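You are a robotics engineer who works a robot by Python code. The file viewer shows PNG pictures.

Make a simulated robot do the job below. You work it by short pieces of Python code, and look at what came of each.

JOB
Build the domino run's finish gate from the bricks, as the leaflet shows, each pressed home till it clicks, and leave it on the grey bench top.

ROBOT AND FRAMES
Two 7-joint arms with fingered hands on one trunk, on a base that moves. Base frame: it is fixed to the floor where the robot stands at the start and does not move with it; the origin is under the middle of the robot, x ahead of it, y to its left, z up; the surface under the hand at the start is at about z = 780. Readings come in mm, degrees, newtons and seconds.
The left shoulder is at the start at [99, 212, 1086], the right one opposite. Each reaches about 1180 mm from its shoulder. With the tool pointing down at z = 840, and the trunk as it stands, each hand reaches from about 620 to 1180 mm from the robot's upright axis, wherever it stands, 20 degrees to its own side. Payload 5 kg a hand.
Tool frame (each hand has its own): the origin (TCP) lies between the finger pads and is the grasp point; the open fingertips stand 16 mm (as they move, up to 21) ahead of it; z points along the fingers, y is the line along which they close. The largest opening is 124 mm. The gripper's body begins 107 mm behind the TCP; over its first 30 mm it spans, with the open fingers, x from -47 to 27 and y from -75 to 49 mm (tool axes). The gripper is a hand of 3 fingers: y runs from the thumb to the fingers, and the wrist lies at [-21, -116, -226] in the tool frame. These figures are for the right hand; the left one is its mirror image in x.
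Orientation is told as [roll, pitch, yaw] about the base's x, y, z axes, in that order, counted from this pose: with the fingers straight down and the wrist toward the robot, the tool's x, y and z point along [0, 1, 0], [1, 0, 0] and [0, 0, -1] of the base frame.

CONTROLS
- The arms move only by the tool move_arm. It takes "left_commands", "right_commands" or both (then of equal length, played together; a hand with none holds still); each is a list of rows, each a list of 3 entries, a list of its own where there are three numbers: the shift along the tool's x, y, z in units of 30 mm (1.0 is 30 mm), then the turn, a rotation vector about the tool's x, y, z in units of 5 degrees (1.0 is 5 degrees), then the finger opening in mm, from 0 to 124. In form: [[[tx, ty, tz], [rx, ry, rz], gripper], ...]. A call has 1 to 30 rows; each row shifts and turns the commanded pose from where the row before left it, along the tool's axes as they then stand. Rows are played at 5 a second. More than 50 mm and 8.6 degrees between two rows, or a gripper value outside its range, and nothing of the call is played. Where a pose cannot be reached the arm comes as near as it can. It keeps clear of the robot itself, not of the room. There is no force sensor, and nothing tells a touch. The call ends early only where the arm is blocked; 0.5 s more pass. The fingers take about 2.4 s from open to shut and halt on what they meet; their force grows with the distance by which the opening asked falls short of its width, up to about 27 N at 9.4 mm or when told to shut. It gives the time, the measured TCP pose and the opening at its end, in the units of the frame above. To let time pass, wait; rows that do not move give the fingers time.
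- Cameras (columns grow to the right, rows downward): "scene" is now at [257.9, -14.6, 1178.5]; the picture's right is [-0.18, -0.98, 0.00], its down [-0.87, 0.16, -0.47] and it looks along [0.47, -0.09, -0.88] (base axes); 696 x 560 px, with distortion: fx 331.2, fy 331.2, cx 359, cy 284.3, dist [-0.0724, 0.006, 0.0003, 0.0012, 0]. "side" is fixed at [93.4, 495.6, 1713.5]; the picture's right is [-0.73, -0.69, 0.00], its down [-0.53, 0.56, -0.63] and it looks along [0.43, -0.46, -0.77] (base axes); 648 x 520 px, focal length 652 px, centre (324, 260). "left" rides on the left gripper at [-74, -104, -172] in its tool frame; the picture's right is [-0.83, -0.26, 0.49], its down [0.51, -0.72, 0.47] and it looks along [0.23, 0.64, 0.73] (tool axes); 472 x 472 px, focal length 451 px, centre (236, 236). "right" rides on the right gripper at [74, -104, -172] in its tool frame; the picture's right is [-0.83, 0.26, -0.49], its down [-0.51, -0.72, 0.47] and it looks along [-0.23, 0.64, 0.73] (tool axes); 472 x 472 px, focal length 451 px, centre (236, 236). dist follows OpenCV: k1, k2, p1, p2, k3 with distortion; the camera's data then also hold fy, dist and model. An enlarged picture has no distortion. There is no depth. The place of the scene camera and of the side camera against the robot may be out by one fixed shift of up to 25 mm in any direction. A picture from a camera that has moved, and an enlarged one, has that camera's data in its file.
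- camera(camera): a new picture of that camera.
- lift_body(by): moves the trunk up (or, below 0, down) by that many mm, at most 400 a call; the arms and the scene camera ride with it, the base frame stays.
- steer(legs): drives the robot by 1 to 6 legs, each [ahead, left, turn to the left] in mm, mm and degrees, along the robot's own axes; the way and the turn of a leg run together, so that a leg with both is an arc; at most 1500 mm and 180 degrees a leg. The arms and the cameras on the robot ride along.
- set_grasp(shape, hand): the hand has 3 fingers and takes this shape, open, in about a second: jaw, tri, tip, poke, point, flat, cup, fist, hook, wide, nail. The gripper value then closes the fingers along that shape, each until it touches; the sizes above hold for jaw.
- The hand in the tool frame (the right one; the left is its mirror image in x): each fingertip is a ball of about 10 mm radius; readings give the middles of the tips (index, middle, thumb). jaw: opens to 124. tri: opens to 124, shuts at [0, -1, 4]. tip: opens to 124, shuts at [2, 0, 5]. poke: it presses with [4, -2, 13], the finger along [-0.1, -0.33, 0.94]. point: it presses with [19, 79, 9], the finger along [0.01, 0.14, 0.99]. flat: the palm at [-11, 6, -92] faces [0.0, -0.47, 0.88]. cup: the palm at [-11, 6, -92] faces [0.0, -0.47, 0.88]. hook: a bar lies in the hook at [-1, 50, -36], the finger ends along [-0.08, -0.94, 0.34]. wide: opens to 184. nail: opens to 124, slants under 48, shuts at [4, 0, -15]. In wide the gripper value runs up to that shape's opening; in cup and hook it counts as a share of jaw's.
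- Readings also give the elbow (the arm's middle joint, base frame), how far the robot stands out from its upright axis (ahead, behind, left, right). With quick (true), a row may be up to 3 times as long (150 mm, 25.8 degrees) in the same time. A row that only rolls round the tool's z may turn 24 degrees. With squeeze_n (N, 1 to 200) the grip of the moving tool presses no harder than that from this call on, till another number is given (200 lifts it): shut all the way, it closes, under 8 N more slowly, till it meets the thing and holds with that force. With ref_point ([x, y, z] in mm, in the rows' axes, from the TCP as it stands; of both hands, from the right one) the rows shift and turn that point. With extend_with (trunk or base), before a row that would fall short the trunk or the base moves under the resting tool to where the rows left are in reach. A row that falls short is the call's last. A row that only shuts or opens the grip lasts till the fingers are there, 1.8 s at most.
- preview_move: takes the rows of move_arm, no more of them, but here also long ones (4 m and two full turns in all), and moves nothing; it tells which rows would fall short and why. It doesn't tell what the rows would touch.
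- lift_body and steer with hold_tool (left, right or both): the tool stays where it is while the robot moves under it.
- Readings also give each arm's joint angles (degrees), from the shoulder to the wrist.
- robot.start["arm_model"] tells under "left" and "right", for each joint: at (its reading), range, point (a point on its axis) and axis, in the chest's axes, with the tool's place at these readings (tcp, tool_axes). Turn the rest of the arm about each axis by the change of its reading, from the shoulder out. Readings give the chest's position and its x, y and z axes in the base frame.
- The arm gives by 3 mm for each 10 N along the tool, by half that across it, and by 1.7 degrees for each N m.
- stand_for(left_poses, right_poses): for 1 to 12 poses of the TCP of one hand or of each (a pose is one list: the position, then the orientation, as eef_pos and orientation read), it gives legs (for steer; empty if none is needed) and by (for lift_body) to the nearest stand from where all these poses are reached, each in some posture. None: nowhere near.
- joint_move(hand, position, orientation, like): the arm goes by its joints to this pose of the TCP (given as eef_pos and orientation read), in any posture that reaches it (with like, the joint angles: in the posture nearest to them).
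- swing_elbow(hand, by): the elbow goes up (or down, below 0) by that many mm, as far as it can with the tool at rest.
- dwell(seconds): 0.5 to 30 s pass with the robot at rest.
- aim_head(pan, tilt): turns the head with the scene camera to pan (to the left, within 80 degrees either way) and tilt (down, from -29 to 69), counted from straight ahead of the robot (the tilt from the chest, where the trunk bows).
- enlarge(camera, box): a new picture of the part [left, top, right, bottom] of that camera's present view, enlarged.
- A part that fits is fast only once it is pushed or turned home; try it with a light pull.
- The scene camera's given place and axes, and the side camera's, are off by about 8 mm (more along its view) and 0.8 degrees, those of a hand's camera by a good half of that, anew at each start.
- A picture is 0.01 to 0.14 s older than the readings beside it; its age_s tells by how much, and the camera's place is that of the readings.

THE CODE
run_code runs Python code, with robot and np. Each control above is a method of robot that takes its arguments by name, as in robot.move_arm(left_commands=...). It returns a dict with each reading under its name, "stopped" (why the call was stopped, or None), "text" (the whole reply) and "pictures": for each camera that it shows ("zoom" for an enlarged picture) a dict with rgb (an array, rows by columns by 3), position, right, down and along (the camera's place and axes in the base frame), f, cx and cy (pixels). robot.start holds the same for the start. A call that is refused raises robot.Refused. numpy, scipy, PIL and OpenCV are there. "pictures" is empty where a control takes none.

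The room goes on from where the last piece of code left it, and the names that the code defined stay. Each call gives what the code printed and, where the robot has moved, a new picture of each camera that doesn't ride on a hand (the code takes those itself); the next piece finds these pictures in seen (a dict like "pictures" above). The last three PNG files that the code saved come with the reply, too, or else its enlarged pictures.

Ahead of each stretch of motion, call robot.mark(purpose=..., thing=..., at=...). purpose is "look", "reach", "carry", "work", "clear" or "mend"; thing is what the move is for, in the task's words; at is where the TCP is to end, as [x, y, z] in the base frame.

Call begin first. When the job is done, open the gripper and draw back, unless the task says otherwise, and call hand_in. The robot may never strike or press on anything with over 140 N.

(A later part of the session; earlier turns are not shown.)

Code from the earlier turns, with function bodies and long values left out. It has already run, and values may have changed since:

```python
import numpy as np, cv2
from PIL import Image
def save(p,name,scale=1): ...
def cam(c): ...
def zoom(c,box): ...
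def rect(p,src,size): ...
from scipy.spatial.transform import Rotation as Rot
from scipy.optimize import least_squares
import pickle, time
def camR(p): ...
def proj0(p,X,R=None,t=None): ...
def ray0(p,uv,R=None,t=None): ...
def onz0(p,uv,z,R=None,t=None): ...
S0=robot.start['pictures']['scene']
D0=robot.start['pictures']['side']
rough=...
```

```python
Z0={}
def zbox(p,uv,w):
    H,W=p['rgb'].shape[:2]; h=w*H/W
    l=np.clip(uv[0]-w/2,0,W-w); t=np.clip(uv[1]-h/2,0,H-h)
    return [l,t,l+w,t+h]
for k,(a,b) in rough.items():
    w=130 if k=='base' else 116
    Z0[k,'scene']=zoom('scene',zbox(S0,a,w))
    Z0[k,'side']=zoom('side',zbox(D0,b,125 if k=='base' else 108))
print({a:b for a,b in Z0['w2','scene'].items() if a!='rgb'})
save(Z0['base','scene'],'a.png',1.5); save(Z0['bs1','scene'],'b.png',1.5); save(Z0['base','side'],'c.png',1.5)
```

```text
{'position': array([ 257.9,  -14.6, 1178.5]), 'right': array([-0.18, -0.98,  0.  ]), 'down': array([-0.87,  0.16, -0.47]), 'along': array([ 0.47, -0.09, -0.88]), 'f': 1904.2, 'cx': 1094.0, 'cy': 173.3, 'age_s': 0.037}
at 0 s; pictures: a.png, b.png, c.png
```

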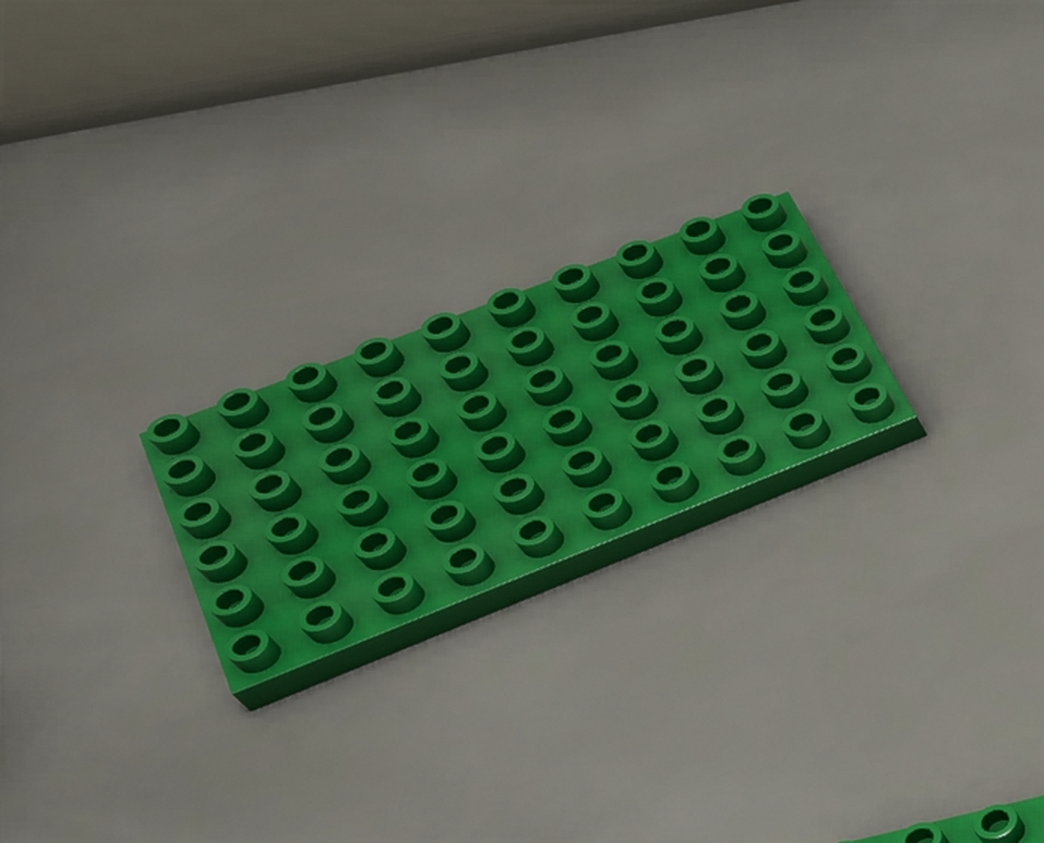

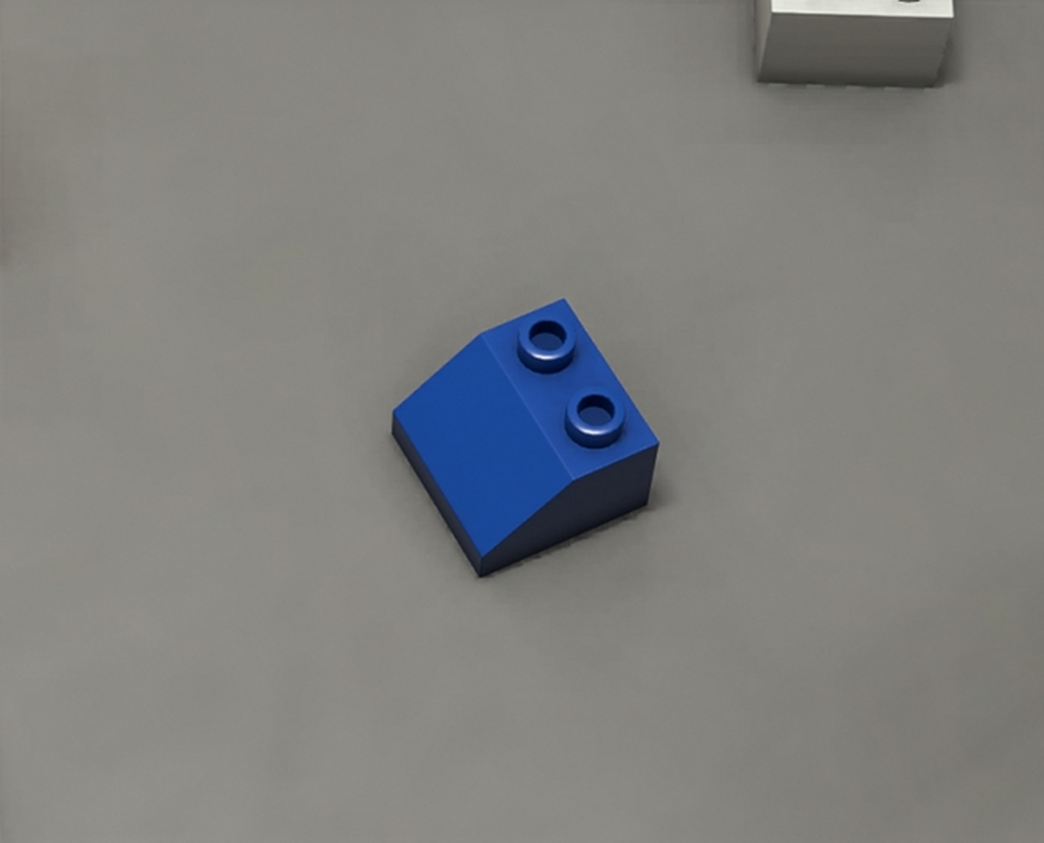

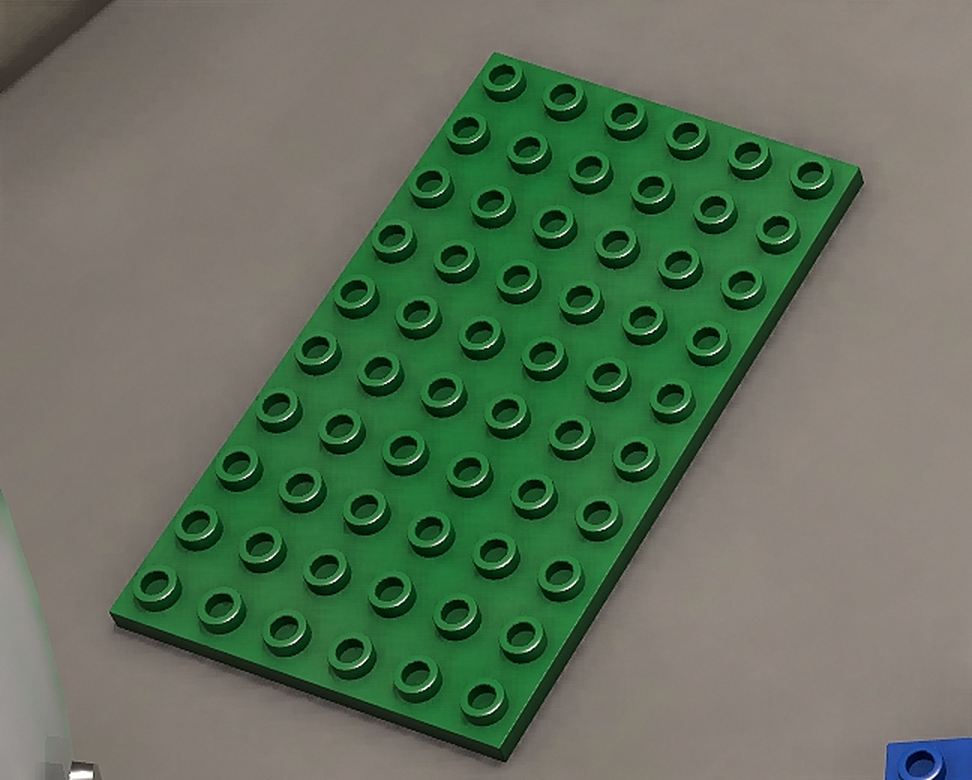

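```python
G=dict(P=16.0,gap=0.2,H=19.2,h=6.4,sh=4.0,sr=4.7,ir=2.9,lip=5.0)
KIND={'base':('plate',10,6),'lintel':('plate',8,2),'t':('tile',2,2),'B':('brick',4,2),'bs':('slope',2,2),'os':('slope',2,2),'r':('brick',2,2),'w':('brick',2,2),'k':('brick',2,2),'o':('brick',2,2)}
def kind(k): return KIND[k.rstrip('0123456789')]
def geom(kd,G=G):
    ty,nx,ny=kd; P=G['P']; a=(nx*P-G['gap'])/2; b=(ny*P-G['gap'])/2
    H=G['H'] if ty in('brick','slope') else G['h']
    if ty=='slope':   # slope falls toward +x
        prof=[(-a,0),(a,0),(a,G['lip']),(G.get('sx',0),H),(-a,H)]
        studs=[(-P/2,-P/2),(-P/2,P/2)]
    else:
        prof=[(-a,0),(a,0),(a,H),(-a,H)]
        studs=[] if ty=='tile' else [((i-(nx-1)/2)*P,(j-(ny-1)/2)*P) for i in range(nx) for j in range(ny)]
    n=len(prof); E=[]; pl=[(np.array([0,1.,0]),b),(np.array([0,-1.,0]),b)]
    for i,(x,z) in enumerate(prof):
        x2,z2=prof[(i+1)%n]
        E.append(((x,-b,z),(x,b,z)))
        for s in(-b,b): E.append(((x,s,z),(x2,s,z2)))
        nn=np.array([z2-z,0,-(x2-x)],float); nn/=np.linalg.norm(nn); pl.append((nn,nn@np.array([x,0,z])))
    return np.array(E,float),pl,np.array(studs,float).reshape(-1,2),H
def samples(kd,G=G,step=1.5,nc=16):
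    E,pl,st,H=geom(kd,G); E0,_,_,_=geom(kd,G0)
    X=[];T=[];L=[]
    for (p,q),(p0,q0) in zip(E,E0):
        n=max(2,int(np.linalg.norm(q0-p0)/step)); s=(np.arange(n)+1)/(n+1)
        X.append(p+s[:,None]*(q-p)); T.append(np.tile((q-p)/np.linalg.norm(q-p),(n,1))); L+= [0 if (p[2]<.01 and q[2]<.01) else 1]*n
    an=np.arange(nc)*2*np.pi/nc
    for x,y in st:
        for lab,r in((2,G['sr']),(3,G['ir'])):
            X.append(np.c_[x+r*np.cos(an),y+r*np.sin(an),np.full(nc,H+G['sh'])]); T.append(np.c_[-np.sin(an),np.cos(an),0*an]); L+=[lab]*nc
    return np.vstack(X),np.vstack(T),np.array(L)
G0=dict(G)
def occluded(kd,X,c,eps=0.15):
    # X, c in the part's frame
    E,pl,st,H=geom(kd); d=c-X; Ld=np.linalg.norm(d,axis=1); d=d/Ld[:,None]
    lo=np.zeros(len(X)); hi=Ld.copy()
    for n,o in pl:
        den=d@n; num=(o-eps)-X@n
        with np.errstate(divide='ignore',invalid='ignore'): t=num/den
        hi=np.where(den>1e-9,np.minimum(hi,t),hi); lo=np.where(den<-1e-9,np.maximum(lo,t),lo)
        hi=np.where((abs(den)<=1e-9)&(num<0),-1,hi)
    occ=hi>lo
    if len(st):
        for zz in np.linspace(H+0.3,H+G['sh']-0.3,4):
            t=(zz-X[:,2])/d[:,2]; Q=X[:,:2]+d[:,:2]*t[:,None]
            occ|=(t>0.1)&(np.linalg.norm(Q[:,None]-st[None],axis=2).min(1)<G['sr']+0.3)
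    return occ
def Rz(a): return Rot.from_euler('z',a,degrees=True).as_matrix()
def prep(p,sig=1.0):
    if '_g' not in p:
        im=np.sqrt(p['rgb'].astype(np.float32)+4)*16
        im=cv2.GaussianBlur(im,(0,0),sig)
        p['_g']=(cv2.Sobel(im,cv2.CV_32F,1,0,ksize=3)/8,cv2.Sobel(im,cv2.CV_32F,0,1,ksize=3)/8)
    return p['_g']
def gradn(p,uv,n):
    gx,gy=prep(p); sh=uv.shape[:-1]
    u=(uv[...,0]-OFF).astype(np.float32).reshape(sh[0],-1); v=(uv[...,1]-OFF).astype(np.float32).reshape(sh[0],-1)
    a=cv2.remap(gx,u,v,cv2.INTER_LINEAR); b=cv2.remap(gy,u,v,cv2.INTER_LINEAR)
    a=a.reshape(sh+(3,)); b=b.reshape(sh+(3,))
    return np.linalg.norm(a*n[...,0:1]+b*n[...,1:2],axis=-1)/1.73
OFF=0.5
def view_samples(p,kd,Ro,to,Rc,tc,others=(),mask=None):
    X,T,L=samples(kd)
    vis=~occluded(kd,X,(tc-to)@Ro)
    W=X@Ro.T+to
    for kd2,R2,t2 in others: vis&=~occluded(kd2,(W-t2)@R2,(tc-t2)@R2)
    uv=proj0(p,W,Rc,tc); uv2=proj0(p,W+0.1*T@Ro.T,Rc,tc); tg=uv2-uv; ln=np.linalg.norm(tg,axis=1); tg/=ln[:,None]+1e-12
    n=np.c_[-tg[:,1],tg[:,0]]; Hh,Ww=p['rgb'].shape[:2]
    vis&=(uv[:,0]>4)&(uv[:,0]<Ww-4)&(uv[:,1]>4)&(uv[:,1]<Hh-4)
    if mask is None: mask=p.get('mask')
    if mask is not None:
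        vis&=mask[np.clip(uv[:,1].astype(int),0,Hh-1),np.clip(uv[:,0].astype(int),0,Ww-1)]
    i=np.where(vis)[0]
    return i,uv[i],n[i],L[i]
def match(p,uv,n,rad,thr=2.0):
    s=np.arange(-rad,rad+.01,0.25)
    g=gradn(p,uv[:,None]+s[None,:,None]*n[:,None],np.repeat(n[:,None],len(s),1))
    pk=np.zeros_like(g,bool); pk[:,1:-1]=(g[:,1:-1]>=g[:,:-2])&(g[:,1:-1]>g[:,2:])
    sc=np.where(pk,g*np.exp(-0.5*(s/(rad*0.8))**2),0); j=sc.argmax(1); m=g[np.arange(len(j)),j]
    ok=(sc.max(1)>0)&(m>thr)
    return ok,uv+s[j][:,None]*n,m
def draw(p,items,name=None,scale=1.5,crop=None):
    im=cv2.resize(p['rgb'],None,fx=scale,fy=scale,interpolation=cv2.INTER_CUBIC)
    for uv in items:
        for u,v in uv: cv2.circle(im,(int((u*scale-.5)*16),int((v*scale-.5)*16)),14,(255,0,255),-1,cv2.LINE_AA,4)
    if crop:
        al=np.vstack(items)*scale; c=(al.min(0)+al.max(0))/2; h=crop//2
        im=cv2.getRectSubPix(im,(crop,crop),(float(c[0]),float(c[1])))
    if name: Image.fromarray(im).save(name)
    return im
def coarse(p,kd,pos,Rc,tc,yaws,rad=30):
    best=(-1,)
    gx,gy=prep(p)
    g=np.arange(-rad,rad+1,2.); D=np.stack(np.meshgrid(g,g),-1).reshape(-1,2)
    for yw in yaws:
        i,uv,n,L=view_samples(p,kd,Rz(yw),pos,Rc,tc); 
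        st=max(1,len(i)//250); uv=uv[::st]; n=n[::st]
        sc=np.minimum(gradn(p,uv[None]+D[:,None],np.repeat(n[None],len(D),0)),10).mean(1); j=sc.argmax()
        if sc[j]>best[0]: best=(sc[j],yw,D[j])
    c=proj0(p,pos+[0,0,10],Rc,tc)[0]+best[2]
    q=onz0(p,c,pos[2]+10,Rc,tc)[0]-[0,0,10]
    return best[0],q,best[1]
def fit_flat(p,kd,pos,yaw,Rc,tc,rads=(6,4,3,2,2),others=(),freez=False):
    x=np.r_[pos,yaw]; X,T,L=samples(kd)
    for rad in rads:
        i,uv,n,L_=view_samples(p,kd,Rz(x[3]),x[:3],Rc,tc,others); ok,m,_=match(p,uv,n,rad); i,n,m=i[ok],n[ok],m[ok]
        z0=x[2]
        f=lambda y: np.r_[((proj0(p,X[i]@Rz(y[3]).T+y[:3],Rc,tc)-m)*n).sum(1),(y[2]-z0)*(1e-3 if freez else 30)]
        r=least_squares(f,x,loss='cauchy' ,f_scale=max(.6,rad/4),x_scale=1) if freez else least_squares(lambda y:f(np.r_[y[:2],z0,y[2]]),x[[0,1,3]],loss='cauchy',f_scale=max(.6,rad/4))
        x=r.x if freez else np.r_[r.x[:2],z0,r.x[2]]
    return x,np.median(abs(r.fun)),ok.mean()
F0={}
t0=time.time()
for cn,C0,zt,ix in(('scene',S0,761,0),('side',D0,768,1)):
  Rc,tc=camR(C0),C0['position']
  for k in rough:
    kd=kind(k); p=Z0[k,cn]; H=geom(kd)[3]
    pos=onz0(C0,rough[k][ix],zt+H*0.75)[0]; pos[2]=zt
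    sym=360 if kd[0]=='slope' else 90 if kd[1]==kd[2] else 180
    yaws=np.arange(0,sym,4) if cn=='scene' else F0[k,'scene'][3]+np.arange(-4,5,2)
    if k in('base','lintel') and cn=='scene': yaws=np.arange(90,120,1.)
    s,q,yw=coarse(p,kd,pos,Rc,tc,yaws)
    x,e,fr=fit_flat(p,kd,q,yw,Rc,tc); F0[k,cn]=x
    print(cn,k,round(s,1),x,round(e,2),round(fr,2))
print(time.time()-t0)
def sheet(ims,name,cols=6):
    while len(ims)%cols: ims.append(ims[0]*0)
    Image.fromarray(np.vstack([np.hstack(ims[i:i+cols]) for i in range(0,len(ims),cols)])).save(name)
for cn,C0 in(('scene',S0),('side',D0)):
    ims=[]
    for k in rough:
        x=F0[k,cn]; i,uv,n,L=view_samples(Z0[k,cn],kind(k),Rz(x[3]),x[:3],camR(C0),C0['position'])
        ims.append(draw(Z0[k,cn],[uv],scale=1,crop=260))
    sheet(ims,cn+'.png')
```

```text
scene base 7.0 [756.52 283.35 761.   112.83] 0.8 0.73
scene lintel 7.6 [603.28 139.75 761.    97.46] 0.52 0.82
scene t1 8.8 [661.41  33.63 761.    27.  ] 0.25 0.99
scene t2 9.7 [459.97  21.38 761.    19.4 ] 0.26 1.0
scene t3 7.8 [ 683.31 -500.61  761.     87.62] 0.34 0.95
scene B1 7.6 [579.26 272.45 761.    47.47] 0.6 0.9
scene B2 6.7 [ 523.25 -480.52  761.      2.3 ] 0.49 0.92
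scene bs1 7.7 [515.36 -93.18 761.   105.81] 0.51 0.89
scene bs2 8.0 [ 671.   -351.54  761.    288.39] 0.47 0.95
scene r1 8.7 [438.1  325.47 761.    47.53] 0.26 0.92
scene r2 7.2 [394.96  84.51 761.     6.04] 0.49 0.93
scene r3 8.3 [340.2  166.03 761.    84.85] 0.5 0.95
scene r4 8.7 [ 619.09 -279.83  761.     51.69] 0.27 0.98
scene w1 6.7 [683.58 417.87 761.    85.64] 0.54 0.93
scene w2 7.0 [472.69 121.34 761.    18.33] 0.27 0.88
scene w3 7.3 [ 600.24 -171.75  761.     77.65] 0.46 0.9
scene w4 7.2 [ 459.89 -223.37  761.     61.32] 0.46 0.88
scene k1 7.6 [515.92 401.27 761.    20.29] 0.26 0.86
scene k2 7.4 [ 547.49 -306.92  761.     65.14] 0.49 0.93
scene os1 9.0 [804.08 124.24 761.   350.74] 0.26 0.94
scene os2 7.7 [ 466.01 -301.79  761.     42.72] 0.63 0.84
scene o 8.9 [586.87   6.57 761.    -0.2 ] 0.5 0.98
side base 7.9 [748.83 263.23 768.   113.03] 0.51 0.95
side lintel 8.3 [599.62 119.73 768.    97.88] 0.5 0.9
side t1 9.5 [658.08  13.87 768.    27.38] 0.25 1.0
side t2 9.4 [458.39   1.08 768.    19.8 ] 0.25 0.98
side t3 6.7 [ 685.81 -524.2   768.     88.06] 0.25 0.87
side B1 8.5 [574.65 251.59 768.    47.84] 0.48 0.88
side B2 7.3 [ 525.85 -506.28  768.      3.16] 0.49 0.96
side bs1 8.2 [ 514.51 -114.15  768.    106.5 ] 0.3 0.86
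side bs2 7.6 [ 671.94 -372.92  768.    288.97] 0.25 0.93
side r1 9.4 [434.45 304.73 768.    47.67] 0.49 0.98
side r2 8.9 [393.17  64.05 768.     6.28] 0.27 0.98
side r3 8.5 [338.01 145.77 768.    85.13] 0.27 0.98
side r4 8.7 [ 619.56 -301.05  768.     52.02] 0.25 0.97
side w1 7.6 [675.69 394.79 768.    85.81] 0.26 0.84
side w2 8.3 [470.39 101.28 768.    18.7 ] 0.26 0.89
side w3 8.3 [ 599.71 -192.37  768.     78.08] 0.25 0.96
side w4 7.8 [ 460.32 -245.64  768.     61.86] 0.25 0.92
side k1 8.2 [511.   379.47 768.    20.47] 0.51 0.93
side k2 7.3 [ 548.56 -329.39  768.     65.57] 0.25 0.9
side os1 8.3 [797.36 104.5  768.   350.63] 0.26 0.93
side os2 8.2 [ 466.97 -325.06  768.     43.77] 0.47 0.95
side o 8.7 [584.78 -13.33 768.     0.07] 0.49 0.94
37.45663905143738
at 0 s; pictures: scene.png, side.png
```

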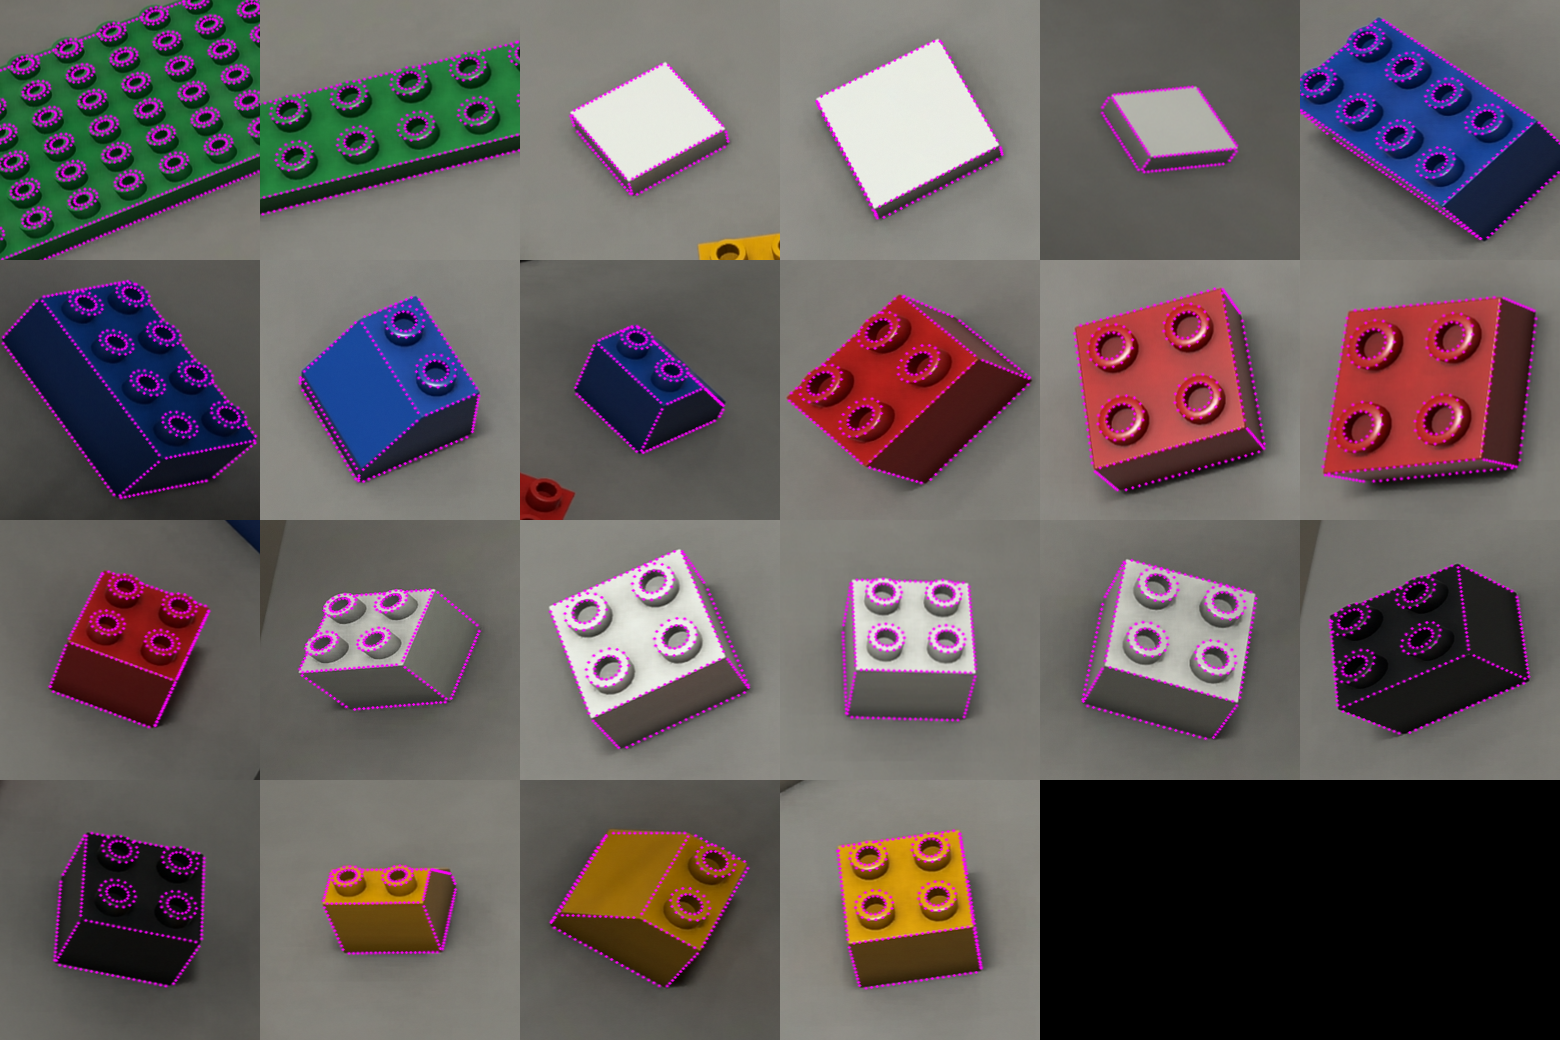

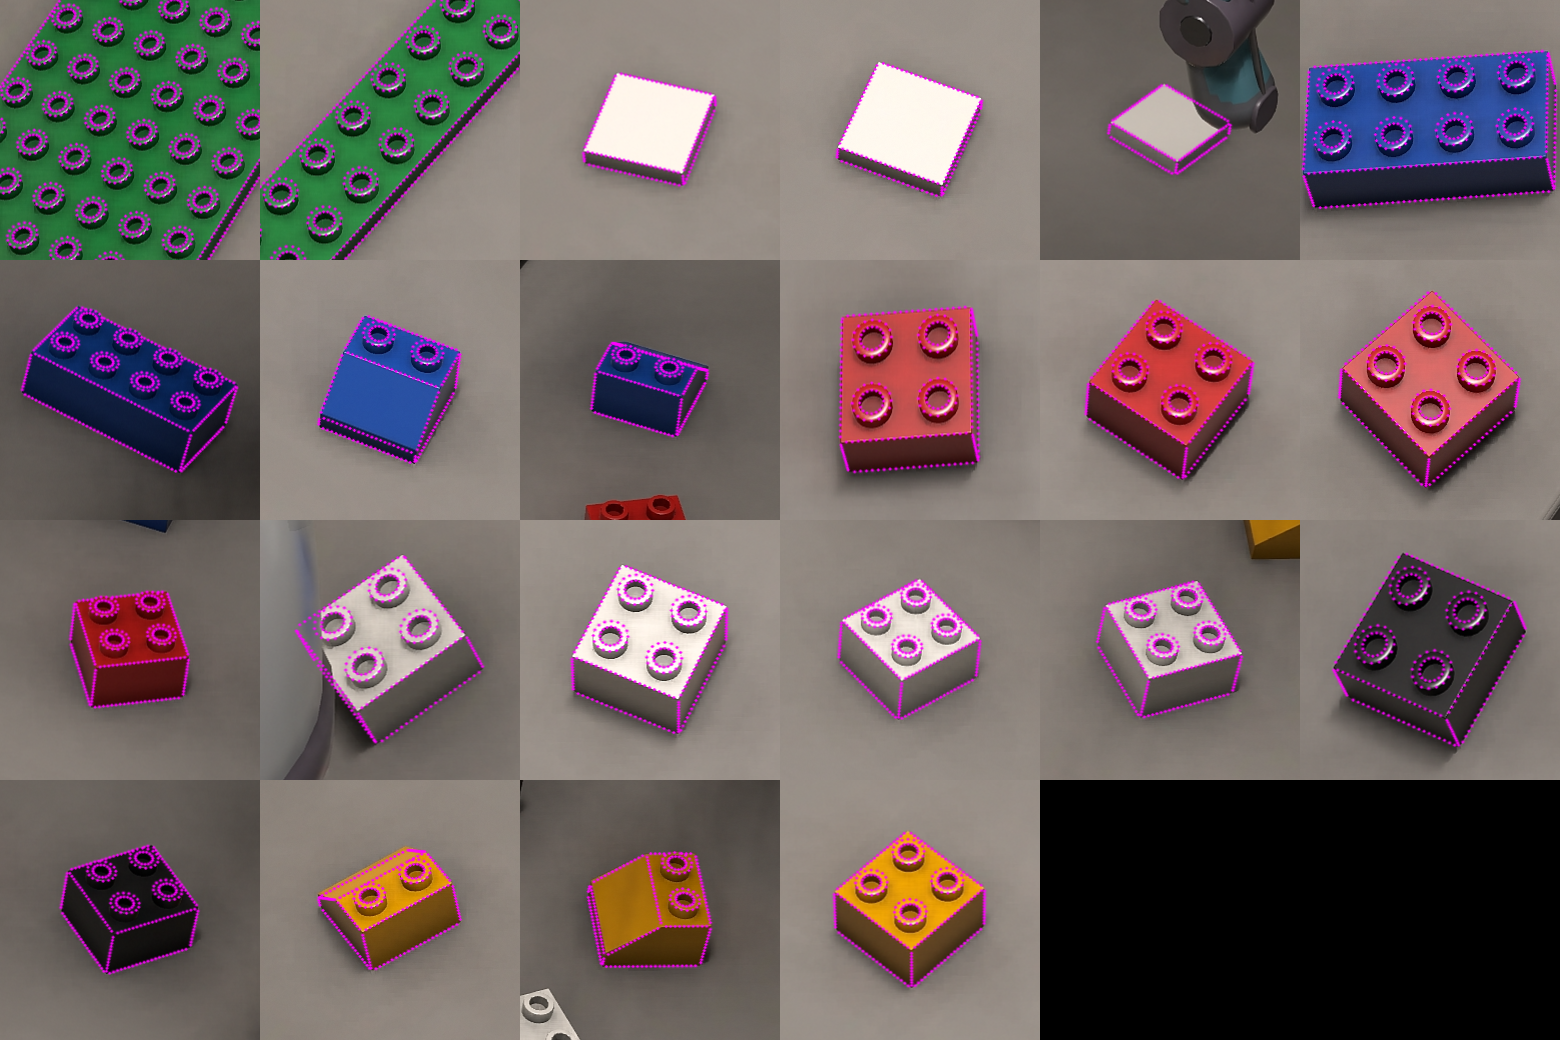

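```python
R0=robot.start['pictures']['right']; L0=robot.start['pictures']['left']
for k,uv in (('w3',(20,362)),('r4',(136,396)),('bs2',(213,378)),('t3',(326,430))):
    Z0[k,'right']=zoom('right',zbox(R0,uv,90))
Z0['base','left']=zoom('left',[372,270,472,420][:1]+[270,472,420]) if False else zoom('left',[332,280,472,420])
Z0['w1','left']=zoom('left',zbox(L0,(405,455),90))
ims=[]
for (k,cn),p in Z0.items():
    if cn in('left','right'):
        Rc,tc=camR(p),p['position']; x=(F0[k,'scene']+F0[k,'side'])/2; x[2]=778
        s,q,yw=coarse(p,kind(k),x[:3],Rc,tc,[x[3]],rad=110 if k!='base' else 60)
        x,e,fr=fit_flat(p,kind(k),q,yw,Rc,tc,freez=False); F0[k,cn]=x
        x2,e2,fr2=fit_flat(p,kind(k),x[:3],x[3],Rc,tc,freez=True)
        print(k,cn,s,x,e,fr,x2,e2)
        i,uv,n,L=view_samples(p,kind(k),Rz(x[3]),x[:3],Rc,tc); ims.append(draw(p,[uv],scale=1))
sheet(ims,'a.png',3)
```

```text
w3 right 5.133113969537659 [ 614.45 -191.49  778.     77.45] 0.46195774222911645 0.3153153153153153 [ 615.95 -191.53  772.16   77.58] 0.43871274920098374
r4 right 4.433211148990754 [ 635.86 -299.13  778.     51.62] 0.5829483008422625 0.6541353383458647 [ 637.87 -300.78  771.02   51.66] 0.2721198662310953
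bs2 right 3.9559561862661394 [ 686.43 -369.84  778.    288.01] 0.6430859077128565 0.6885245901639344 [ 690.12 -373.08  769.53  288.45] 0.25961245055520166
t3 right 4.219899016867467 [ 698.51 -516.3   778.     87.51] 0.48594565886668684 0.5217391304347826 [ 702.9  -524.27  767.76   87.74] 0.2686600481551266
base left 5.560513794281032 [756.77 256.57 778.   112.44] 0.5477744559791599 0.8768718801996672 [756.77 256.57 778.   112.44] 0.5429180175327827
w1 left 6.473759972290252 [684.72 388.47 778.    85.34] 0.5060962930482584 0.9041095890410958 [685.29 388.87 774.88  85.46] 0.4832278813957833
at 0 s; pictures: a.png
```

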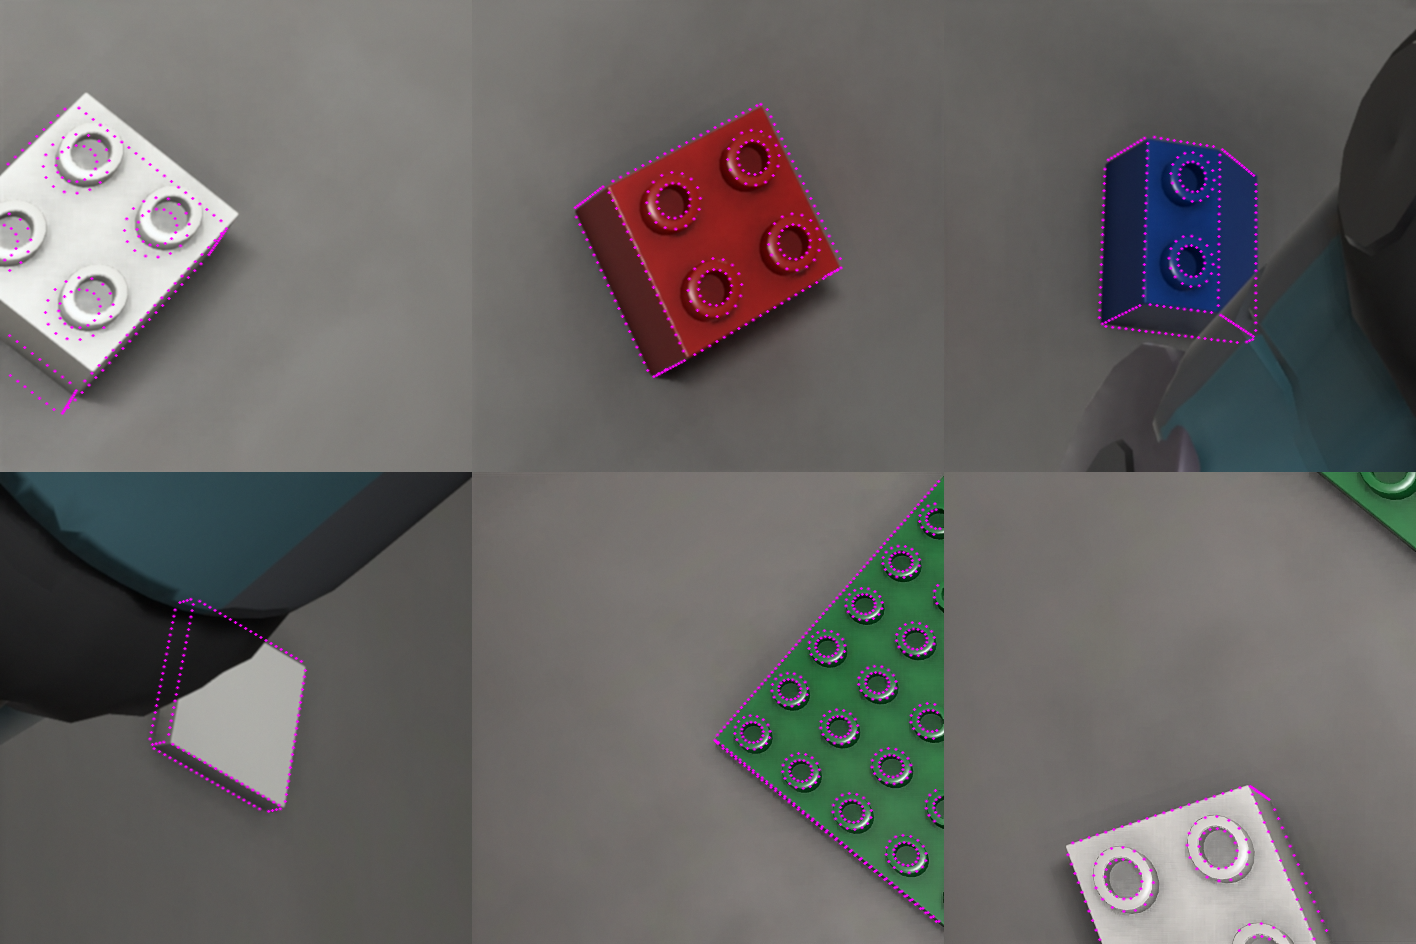

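```python
CAL={c:np.zeros(6) for c in('scene','side','left','right')}; SH=np.zeros(3)
def cpose(p,cn,cal=None,sh=None):
    cal=CAL[cn] if cal is None else cal; sh=SH if sh is None else sh
    if '_R' not in p: p['_R']=camR(p)
    R=p['_R']; t=np.array(p['position'],float)+R@cal[3:]
    if cn in('scene','side'): t=t+sh
    return R@Rot.from_rotvec(np.radians(cal[:3])).as_matrix(),t
# fix w3/right
p=Z0['w3','right']; x=F0['w3','right']; s,q,yw=coarse(p,kind('w3'),np.r_[x[:2],770],camR(p),p['position'],[77.6],rad=30); F0['w3','right']=fit_flat(p,kind('w3'),q,yw,camR(p),p['position'])[0]
obs=[]
for (k,cn),p in Z0.items():
    x=F0[k,cn]; Rc,tc=camR(p),p['position']
    x=fit_flat(p,kind(k),x[:3],x[3],Rc,tc,freez=True)[0]
    i,uv,n,L=view_samples(p,kind(k),Rz(x[3]),x[:3],Rc,tc); ok,m,g=match(p,uv,n,2.5)
    obs.append((k,cn,p,i[ok],m[ok],n[ok]))
keys=list(rough); cams=list(CAL); gk=['gap','H','h','sh','sr','ir','lip','sx']; G['sx']=0.
def unpack(v):
    cal={c:v[6*j:6*j+6] for j,c in enumerate(cams)}; sh=v[24:27]; zt=v[27]; g=dict(G); g.update(zip(gk,v[28:28+len(gk)])); o=28+len(gk)
    return cal,sh,zt,g,{k:v[o+3*j:o+3*j+3] for j,k in enumerate(keys)}
def res(v):
    cal,sh,zt,g,pp=unpack(v); out=[]; SX={}
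    for k,cn,p,i,m,n in obs:
        kd=kind(k)
        if kd not in SX: SX[kd]=samples(kd,g)[0]
        Rc,tc=cpose(p,cn,cal[cn],sh); q=pp[k]
        r=((proj0(p,SX[kd][i]@Rz(q[2]).T+[q[0],q[1],zt],Rc,tc)-m)*n).sum(1)
        r=np.sign(r)*np.sqrt(np.log1p((r/rs)**2))*rs/0.5*0.3
        out.append(r)
    for c in cams:
        s=(0.5,5) if c in('scene','side') else (0.3,2.7)
        out.append(np.r_[cal[c][:3]/s[0],cal[c][3:]/s[1]])
    out.append(sh/15); out.append([(zt-780)/6])
    return np.concatenate(out)
v=np.r_[np.zeros(24),0,0,10,775,[G[k] for k in gk],np.concatenate([F0[k,'side'][[0,1,3]] for k in keys])]
t0=time.time()
rs=1000; v=least_squares(res,v,max_nfev=8,x_scale='jac').x
for it in range(2):
    rs=0.7; r=least_squares(res,v,max_nfev=12,x_scale='jac'); v=r.x
    cal,sh,zt,g,pp=unpack(v); G.update(g)
    new=[]
    for k,cn,p,*_ in obs:
        Rc,tc=cpose(p,cn,cal[cn],sh); q=pp[k]
        i,uv,n,L=view_samples(p,kind(k),Rz(q[2]),np.r_[q[:2],zt],Rc,tc); ok,m,g_=match(p,uv,n,2)
        new.append((k,cn,p,i[ok],m[ok],n[ok]))
    obs=new
print(time.time()-t0,cal,sh,zt,g,np.median(abs(r.fun))/0.6)
for k in keys: print(k,pp[k])
C=np.linalg.inv(r.jac.T@r.jac); print(np.sqrt(np.diag(C))[:42])
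```

```text
75.28423571586609 {'scene': array([-0.47,  0.31, -0.27,  6.16, -5.87, -4.83]), 'side': array([-0.08, -0.13,  0.23, -3.32,  6.42,  2.37]), 'left': array([ 0.18, -0.09, -0.42,  0.18, -1.43,  4.94]), 'right': array([-0.11,  0.2 , -0.53,  0.14,  1.64, -5.22])} [ 16.15 -16.21  10.11] 778.5734740047277 {'P': 16.0, 'gap': np.float64(0.5396478248767713), 'H': np.float64(18.82639539763591), 'h': np.float64(6.018065463658157), 'sh': np.float64(4.158585819321814), 'sr': np.float64(4.542539549129522), 'ir': np.float64(2.958071357485198), 'lip': np.float64(5.529252048819057), 'sx': np.float64(0.14576528983407955)} 0.24494068327894392
base [762.78 255.63 112.86]
lintel [613.67 113.62  97.7 ]
t1 [671.4    8.7   27.21]
t2 [472.95  -3.5   19.56]
t3 [ 696.67 -523.52   87.96]
B1 [589.26 244.62  47.58]
B2 [ 538.1  -504.88    2.89]
bs1 [ 528.19 -117.48  106.4 ]
bs2 [ 683.46 -373.92  288.72]
r1 [450.08 297.65  47.48]
r2 [408.31  59.16   6.04]
r3 [353.73 140.27  84.83]
r4 [ 631.8  -302.8    51.94]
w1 [690.35 386.58  85.64]
w2 [485.13  95.75  18.43]
w3 [ 612.52 -195.23   77.89]
w4 [ 473.98 -247.48   61.61]
k1 [526.4  371.73  20.19]
k2 [ 561.23 -330.47   65.44]
os1 [810.18  98.14 350.7 ]
os2 [ 480.31 -325.87   43.77]
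o [598.32 -18.06  -0.16]
[0.01 0.08 0.14 3.46 3.5  3.46 0.02 0.1  0.13 3.53 3.46 3.45 0.19 0.17 0.15 1.99 2.11 1.93 0.14 0.1  0.13 2.02 2.06 1.94 3.98 4.06 3.86 1.85 0.02 0.03 0.04
 0.02 0.01 0.01 0.2  0.06 2.13 2.1  0.16 2.06 2.02 0.17]
at 0 s; pictures: none, as the robot has not moved
```

```python
CAL={c:np.array(cal[c]) for c in cams}; SH=np.array(sh); ZT=float(zt); PP={k:np.array(pp[k]) for k in keys}; G={k:float(x) for k,x in G.items()}
RB=np.array([[0,1,0],[1,0,0],[0,0,-1.]]).T
def o2R(o): return Rot.from_euler('xyz',o,degrees=True).as_matrix()@RB
def R2o(R): return Rot.from_matrix(R@RB.T).as_euler('xyz',degrees=True)
ST=robot.start
def pose(h,s=None):
    s=s or ST; return np.array(s[h+'_eef_pos'],float),o2R(s[h+'_orientation'])
AM=robot.start['arm_model']
def fk(h,q):
    m=AM[h]; R=np.eye(3); t=np.zeros(3); pts=[]; ax=[]
    for j in range(7):
        a=np.array(m['axis'][j]); a=a/np.linalg.norm(a); p=np.array(m['point'][j])
        pts.append(R@p+t); ax.append(R@a)
        Rj=Rot.from_rotvec(a*np.radians(q[j]-m['at'][j])).as_matrix()
        t=t+R@(p-Rj@p); R=R@Rj
    return R@np.array(m['tcp'])+t,R@np.array(m['tool_axes']).T,np.array(pts),np.array(ax)
for h in('left','right'):
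    p,R,pts,ax=fk(h,ST[h+'_joint angles']); Rch=np.array(ST['chest axes']).T
    print(Rch@p+ST['chest position'],R2o(Rch@R),pts@Rch.T+ST['chest position'])
def P6(k,yaw,z=None): return [float(PP[k][0]),float(PP[k][1]),float(z or ZT+18),0,0,float(yaw)]
for yw in (-67,-30,23,70,113):
    print(yw,robot.stand_for(left_poses=[P6('base',yw)])['text'],'|',robot.stand_for(right_poses=[P6('base',yw)])['text'])
print(robot.stand_for(left_poses=[P6('r3',-5),P6('r2',6),P6('base',23),P6('base',-67),P6('r1',47)],right_poses=[P6('t3',0),P6('w4',-28),P6('base',113),P6('base',23)]))
```

```text
[ 722.72  398.16 1065.97] [ 0.07 -0.08 -0.03] [[  98.55  128.7  1085.2 ]
 [  98.55  212.5  1085.2 ]
 [ 181.19  315.37 1028.76]
 [ 397.3   551.51  923.96]
 [ 482.97  524.66 1038.81]
 [ 606.64  419.33 1291.33]
 [ 639.88  419.37 1247.45]]
[ 602.7  -276.   1034.94] [-0.02 -0.01  0.11] [[  98.55 -127.2  1085.2 ]
 [  98.55 -210.9  1085.2 ]
 [ 161.06 -335.86 1052.15]
 [ 334.87 -618.76  995.84]
 [ 404.27 -527.57 1085.98]
 [ 486.89 -297.54 1260.46]
 [ 520.   -297.49 1216.44]]
-67 legs: []
by: 0.0 | legs: [[75.0, 75.0, 0.0]]
by: 0.0
-30 legs: []
by: 0.0 | legs: []
by: -100.0
23 legs: []
by: 0.0 | legs: []
by: 0.0
70 legs: []
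by: 0.0 | legs: []
by: 0.0
113 legs: []
by: 0.0 | legs: [[75.0, 75.0, 0.0]]
by: 0.0
{'stopped': None, 'text': 'legs: [[75.0, 150.0, 0.0], [0.0, 0.0, 15.0]]\nby: 200.0', 'legs': [[75.0, 150.0, 0.0], [0.0, 0.0, 15.0]], 'by': 200.0, 'pictures': {}}
at 0 s; pictures: scene, side
```

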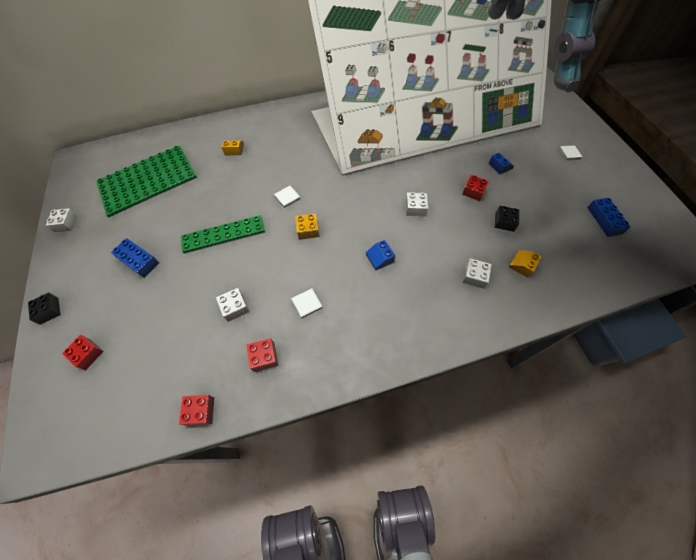

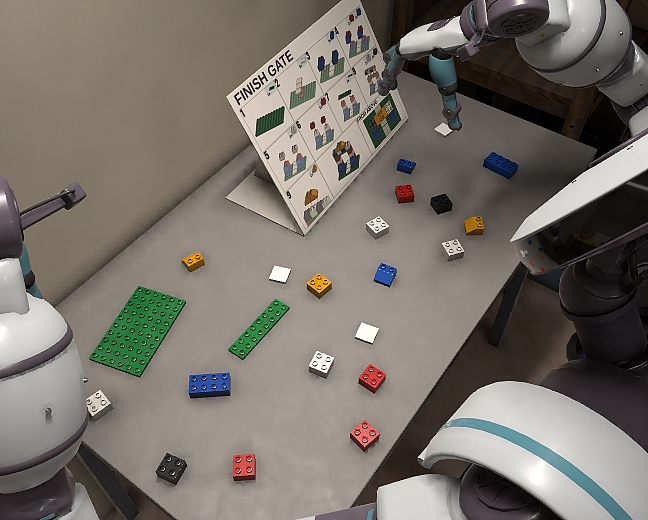

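```python
def rod(a,th):
    K=np.array([[0,-a[2],a[1]],[a[2],0,-a[0]],[-a[1],a[0],0]]); return np.eye(3)+np.sin(th)*K+(1-np.cos(th))*K@K
MD={h:dict(ax=[np.array(a)/np.linalg.norm(a) for a in AM[h]['axis']],pt=np.array(AM[h]['point']),at=np.array(AM[h]['at']),rg=np.array(AM[h]['range']),tcp=np.array(AM[h]['tcp']),TA=Rot.from_matrix(np.array(AM[h]['tool_axes']).T).as_matrix()) for h in AM}
def fk(h,q):
    m=MD[h]; R=np.eye(3); t=np.zeros(3); pts=np.zeros((7,3)); ax=np.zeros((7,3)); d=np.radians(q-m['at'])
    for j in range(7):
        a=m['ax'][j]; p=m['pt'][j]; pts[j]=R@p+t; ax[j]=R@a
        Rj=rod(a,d[j]); t=t+R@(p-Rj@p); R=R@Rj
    return R@m['tcp']+t,R@m['TA'],pts,ax
def ik(h,p,R,q0,Rch,pch,it=60):
    p=Rch.T@(p-pch); R=Rch.T@R; q=np.array(q0,float); rg=MD[h]['rg']
    for i in range(it):
        pc,Rc,pts,ax=fk(h,q); e=np.r_[(p-pc)/300,cv2.Rodrigues(R@Rc.T)[0].ravel()]
        J=np.vstack([np.cross(ax,pc-pts).T/300,ax.T])
        mg=np.minimum(q-rg[:,0],rg[:,1]-q); sg=np.where(q-rg[:,0]<rg[:,1]-q,1,-1)
        w=np.clip(mg/15,0.02,1); Jw=J*w; Ji=(Jw.T@np.linalg.inv(Jw@Jw.T+1e-4*np.eye(6)))*w[:,None]
        nv=np.linalg.svd(J)[2][-1]
        dq=Ji@e+nv*(nv@(sg*np.exp(-mg/12)))*0.5*(i<it-8)
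        dq*=min(1,0.25/abs(dq).max()); q=np.clip(q+np.degrees(dq),rg[:,0],rg[:,1])
    mg=np.minimum(q-rg[:,0],rg[:,1]-q)
    return q,np.linalg.norm(e)<0.004,mg.min(),Rch@pts[3]+pch
def chest(dz,pitch,dx=0,dy=0,hd=0): return Rz(hd)@Rot.from_euler('y',pitch,degrees=True).as_matrix(),Rz(hd)@np.array([82.4,0,1097+dz])+[dx,dy,0]
def table(Rch,pch,ks,yaws=range(-100,131,15)):
    print('     ',' '.join('%4d'%y for y in yaws))
    for h,k in ks:
        row=[]
        for yw in yaws:
            q,ok,mg,el=ik(h,np.r_[PP[k][:2],ZT+25],o2R([0,0,yw]),MD[h]['at'],Rch,pch,40); row.append('%4d'%mg if ok else '   .')
        print(h[0],'%-4s'%k,' '.join(row))
ks=[('left',k) for k in('base','r3','r2','t2','r1','bs1','os1')]+[('right',k) for k in('base','t2','bs1','w4','bs2','t3')]
t0=time.time()
table(*chest(0,36.2),ks); table(*chest(200,36.2),ks); table(*chest(200,20,dx=-50),ks);print(time.time()-t0)
```

```text
-100  -85  -70  -55  -40  -25  -10    5   20   35   50   65   80   95  110  125
l base   28   31   34   35   35   33   29   25   21   19   19   18   15   14    8    0
l r3      .    .    .    .    .    .    .    .    .    .    .    .    .    .    .    .
l r2      0    .    .    .    .    .    .    .    .    .    .    .    .    .    .    .
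l t2     10    6    2    .    .    .    .    .    0    3    0    .    .    .    .    .
l r1     12    8    5    1    .    .    .    .    .    .    .    .    .    .    .    .
l bs1    23   19   15   12   10   10   10   13   16   18    7    0    0    .    .    .
l os1    30   33   34   34   32   29   25   21   20   22   21   19   17   16    8    0
r base    0    2    5    9   13   18   22   27   30   32   26    4    .    .    .    .
r t2     19   16   12    8    4    0    .    .    .    .    .    1    4    .    .    .
r bs1    16   13    9    5    1    .    .    .    .    .    2    1    .    .    .    .
r w4      4    0    .    .    .    .    .    .    .    .    .    3    .    .    .    .
r bs2    11   12   15   17   20   19   20   22   12    .    .    .    .    .    .    .
r t3     11   13   16   23   29   30   32   12    .    .    .    .    .    .    .    .
      -100  -85  -70  -55  -40  -25  -10    5   20   35   50   65   80   95  110  125
l base   30   32   34   35   35   35   35   32   27   21   16   11   18   16    6    0
l r3      5    2    .    .    .    .    .    .    .    .    .    .    .    .    .    .
l r2     11    7    4    1    .    .    .    .    1    3    .    .    .    .    .    .
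l t2     20   16   13   10    8    7    7    8   10    9    3    .    .    .    .    .
l r1     21   18   15   11    8    5    2    0    0    0    1    3    3    .    .    .
l bs1    32   28   24   22   20   19   17    9   16   13    7    0    .    .    .    .
l os1    30   33   35   37   38   38   36   31   25   18   11   15   19   15    6    .
r base    .    0    3    8   12   16   20   23   24   27   30    5    .    .    .    .
r t2     21   20   19   18   14   11    8    4    .    1    9   11   15    2    .    .
r bs1    20   18   17   15   12    9    4    0    2   10   13   16    .    .    .    .
r w4     14   11    7    4    2    0    .    0    4    7    9    .    .    .    .    .
r bs2    19   20   22   18   13   10   14   23   19    0    .    .    .    .    .    .
r t3     19   23   21   16   15   18   27   19    .    .    .    .    .    .    .    .
      -100  -85  -70  -55  -40  -25  -10    5   20   35   50   65   80   95  110  125
l base   28   31   33   35   36   37   37   35   30   24   16    7   17   18   12    3
l r3     10    7    4    1    .    .    .    .    .    .    0    .    .    .    .    .
l r2     17   13   10    7    4    3    2    3    2    7    3    .    .    .    .    .
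l t2     26   22   19   15   13   12   12   13    9   13    9    0    .    .    .    .
code12:20: RuntimeWarning: divide by zero encountered in scalar divide
  dq*=min(1,0.25/abs(dq).max()); q=np.clip(q+np.degrees(dq),rg[:,0],rg[:,1])
l r1     27   24   20   17   13   10    7    5    4    5    6    8    7    0    .    .
l bs1    38   34   30   27   25   25   21   12   17   16   13    2    .    .    .    .
l os1    29   32   35   38   38   37   37   35   28   21   13    5   19   18   14    6
r base    .    .    .    5   10   14   18   22   25   28   23    .    .    .    .    .
r t2     21   20   20   19   19   15   13    5    1    5   14   17   15    .    .    .
r bs1    20   19   19   19   17   14    6    2    6   16   19   15    .    .    .    .
r w4     17   16   13   10    8    1    .    1    9   12   11    .    .    3    .    .
r bs2    20   21   25   21   15   13   16   26   18    .    .    .    .    .    .    .
r t3     21   25   23   18   17   20   29   16    .    .    .    2    .    .    .    .
12.770043849945068
at 0 s; pictures: none, as the robot has not moved
```

```python
import warnings; warnings.filterwarnings('ignore')
def table(Rch,pch,ks,yaws=range(-100,131,15)):
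    print('        ',' '.join('%4d'%y for y in yaws))
    for h,k,fam in ks:
        row=[]; q0=MD[h]['at'].copy()
        if fam: q0[4:]=[70,-107,53]
        for yw in yaws:
            q,ok,mg,el=ik(h,np.r_[PP[k][:2],ZT+25],o2R([0,0,yw]),q0,Rch,pch,40); row.append('%4d'%mg if ok else '   .')
        print(h[0],fam,'%-4s'%k,' '.join(row))
ks=[('left',k,0) for k in('base','r3','r2','t2','r1','bs1','bs2','t3')]+[('right',k,f) for f in(0,1) for k in('base','bs1','w4','bs2','t3')]
table(*chest(150,36.2,dx=-120,dy=80),ks); table(*chest(100,36.2,dx=-180,dy=150),ks)
```

```text
-100  -85  -70  -55  -40  -25  -10    5   20   35   50   65   80   95  110  125
l 0 base   25   28   31   33   35   36   35   32   27   20   14    6   18   18   16   11
l 0 r3     15   11    7    4    2    0    0    0    2    5    4    .    .    .    .    .
l 0 r2     24   20   16   13   11    9    9    7   13   14    7    0    .    .    .    .
l 0 t2     36   31   27   24   22   20   17   10   19   18   14    3    .    .    .    .
l 0 r1     30   26   22   18   14   11    8    7    7    8   11   12    5    .    .    .
l 0 bs1    35   36   35   35   34   28   20   14   20   19   17   11    2    .    .    .
l 0 bs2     .    .    1    3    3    1    .    .    .    .    .    .    .    .    .    .
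l 0 t3      .    .    .    .    .    .    .    .    .    .    .    .    .    .    .    .
r 0 base    .    .    6   12   17   22   26   29   32   29    5    .    .    .    .    .
r 0 bs1    18   18   19   20   20   15   11   14   19   22   10    .    .    .    .    .
r 0 w4     15   15   16   14   12    9   11   14   17    7    .    .    .    .    .    .
r 0 bs2    20   22   27   24   21   22   28   20    .    .    .    .    .    .    .    .
r 0 t3     23   28   26   24   24   30   20    .    .    .    .    .    .    .    .    .
r 1 base    .    .    6   13   18   23   26   29   31   32   32   30   27   23   15    .
r 1 bs1     0    7   15   17   16   18   17   17   19   22   26   30   35   40   34   30
r 1 w4      3   12   13   14   12   12   12   14   17   20   25   29   33   37   32   27
r 1 bs2    18   17   19   26   34   43   47   50   54   55   48   40   32   26   20   16
r 1 t3     17   21   27   36   45   53   59   60   56   49   40   31   23    .    .    .
         -100  -85  -70  -55  -40  -25  -10    5   20   35   50   65   80   95  110  125
l 0 base   22   27   31   34   36   36   35   31   26   19   13    7   16   15   11    .
l 0 r3     22   18   14   10    8    6    6    7   10   13    7    0    .    .    .    .
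l 0 r2     33   29   24   21   19   18   18   20   21   18   13    2    .    .    .    .
l 0 t2     38   39   37   34   31   25   20   20   22   20   18   11    2    0    .    .
l 0 r1     34   30   26   21   18   15   13   12   13   15   17   15    5    .    .    .
l 0 bs1    27   28   29   29   28   27   24   20   19   14   10    6    3    0    .    .
l 0 bs2     .    .    .    .    .    .    .    .    .    .    .    .    .    .    .    .
l 0 t3      .    .    .    .    .    .    .    .    .    .    .    .    .    .    .    .
r 0 base    .    .   10   17   22   27   31   33   36   17    .    .    .    .    .    .
r 0 bs1    16   17   19   21   25   20   19   24   26   10    .    .    .    .    .    .
r 0 w4     14   15   17   21   19   19   20   23   13    .    .    .    .    .    .    .
r 0 bs2    20   24   30   27   26   29   26    6    .    .    .    .    .    .    .    .
r 0 t3     27   33   30   28   31   25    4    .    .    .    .    .    .    .    .    .
r 1 base    .    .   11   18   23   27   30   33   34   34   34   31   28   21    .    .
r 1 bs1     8   15   17   18   19   23   23   24   27   30   35   40   40   34   29   25
r 1 w4     12   14   14   18   19   19   20   22   26   30   35   40   39   32   26   22
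r 1 bs2    16   18   22   29   37   44   50   53   52   47   40   32   24   16    .    .
r 1 t3     19   24   31   38   46   52   55   54   46   33    .    .    .    .    .    .
at 0 s; pictures: none, as the robot has not moved
```

```python
LOG=[]
def upd(r,show=True):
    global ST
    ST=r; LOG.append({k:v for k,v in r.items() if k!='pictures'})
    if r['stopped']: print('STOPPED',r['stopped'])
    return r
robot.mark(purpose='reach',thing='white tile',at=[697,-524,792])
r=upd(robot.lift_body(by=150)); print(r['text'])
```

```text
time_s: 2.4
left_eef_pos: [723.5, 396.7, 1215.2]
left_orientation: [-0.1, 0.2, 0.0]
left_width: 123.8
left_shape: jaw
left_fingertips: [[-8.7, 71.4, 3.8], [16.7, 70.9, 5.6], [0.5, -70.8, 2.8]]
left_joint angles: [86.9, 46.4, -13.5, 106.2, 53.1, -112.3, 22.7]
left_elbow: [377.4, 552.1, 1084.8]
right_eef_pos: [605.5, -278.2, 1185.8]
right_orientation: [-0.1, 0.1, -0.1]
right_width: 124.0
right_shape: jaw
right_fingertips: [[9.3, 70.8, 3.8], [-16.0, 72.2, 4.7], [0.5, -71.5, 1.8]]
right_joint angles: [96.5, 61.8, -36.8, 129.2, -109.9, 103.4, -127.1]
right_elbow: [310.2, -623.2, 1164.9]
trunk travel left (down, up): [-425.0, 138.0]
robot x, y, heading: [-0.3, -1.9, 0.4]
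stands out: [820.0, 262.0, 646.0, 717.0]
chest position: [57.8, 0.9, 1238.7]
chest axes: [[0.8829, 0.0, -0.4695], [0.0, 1.0, 0.0], [0.4695, 0.0, 0.8829]]
head pan, tilt: [-10.4, 61.8]
at 2 s; pictures: scene, side
```

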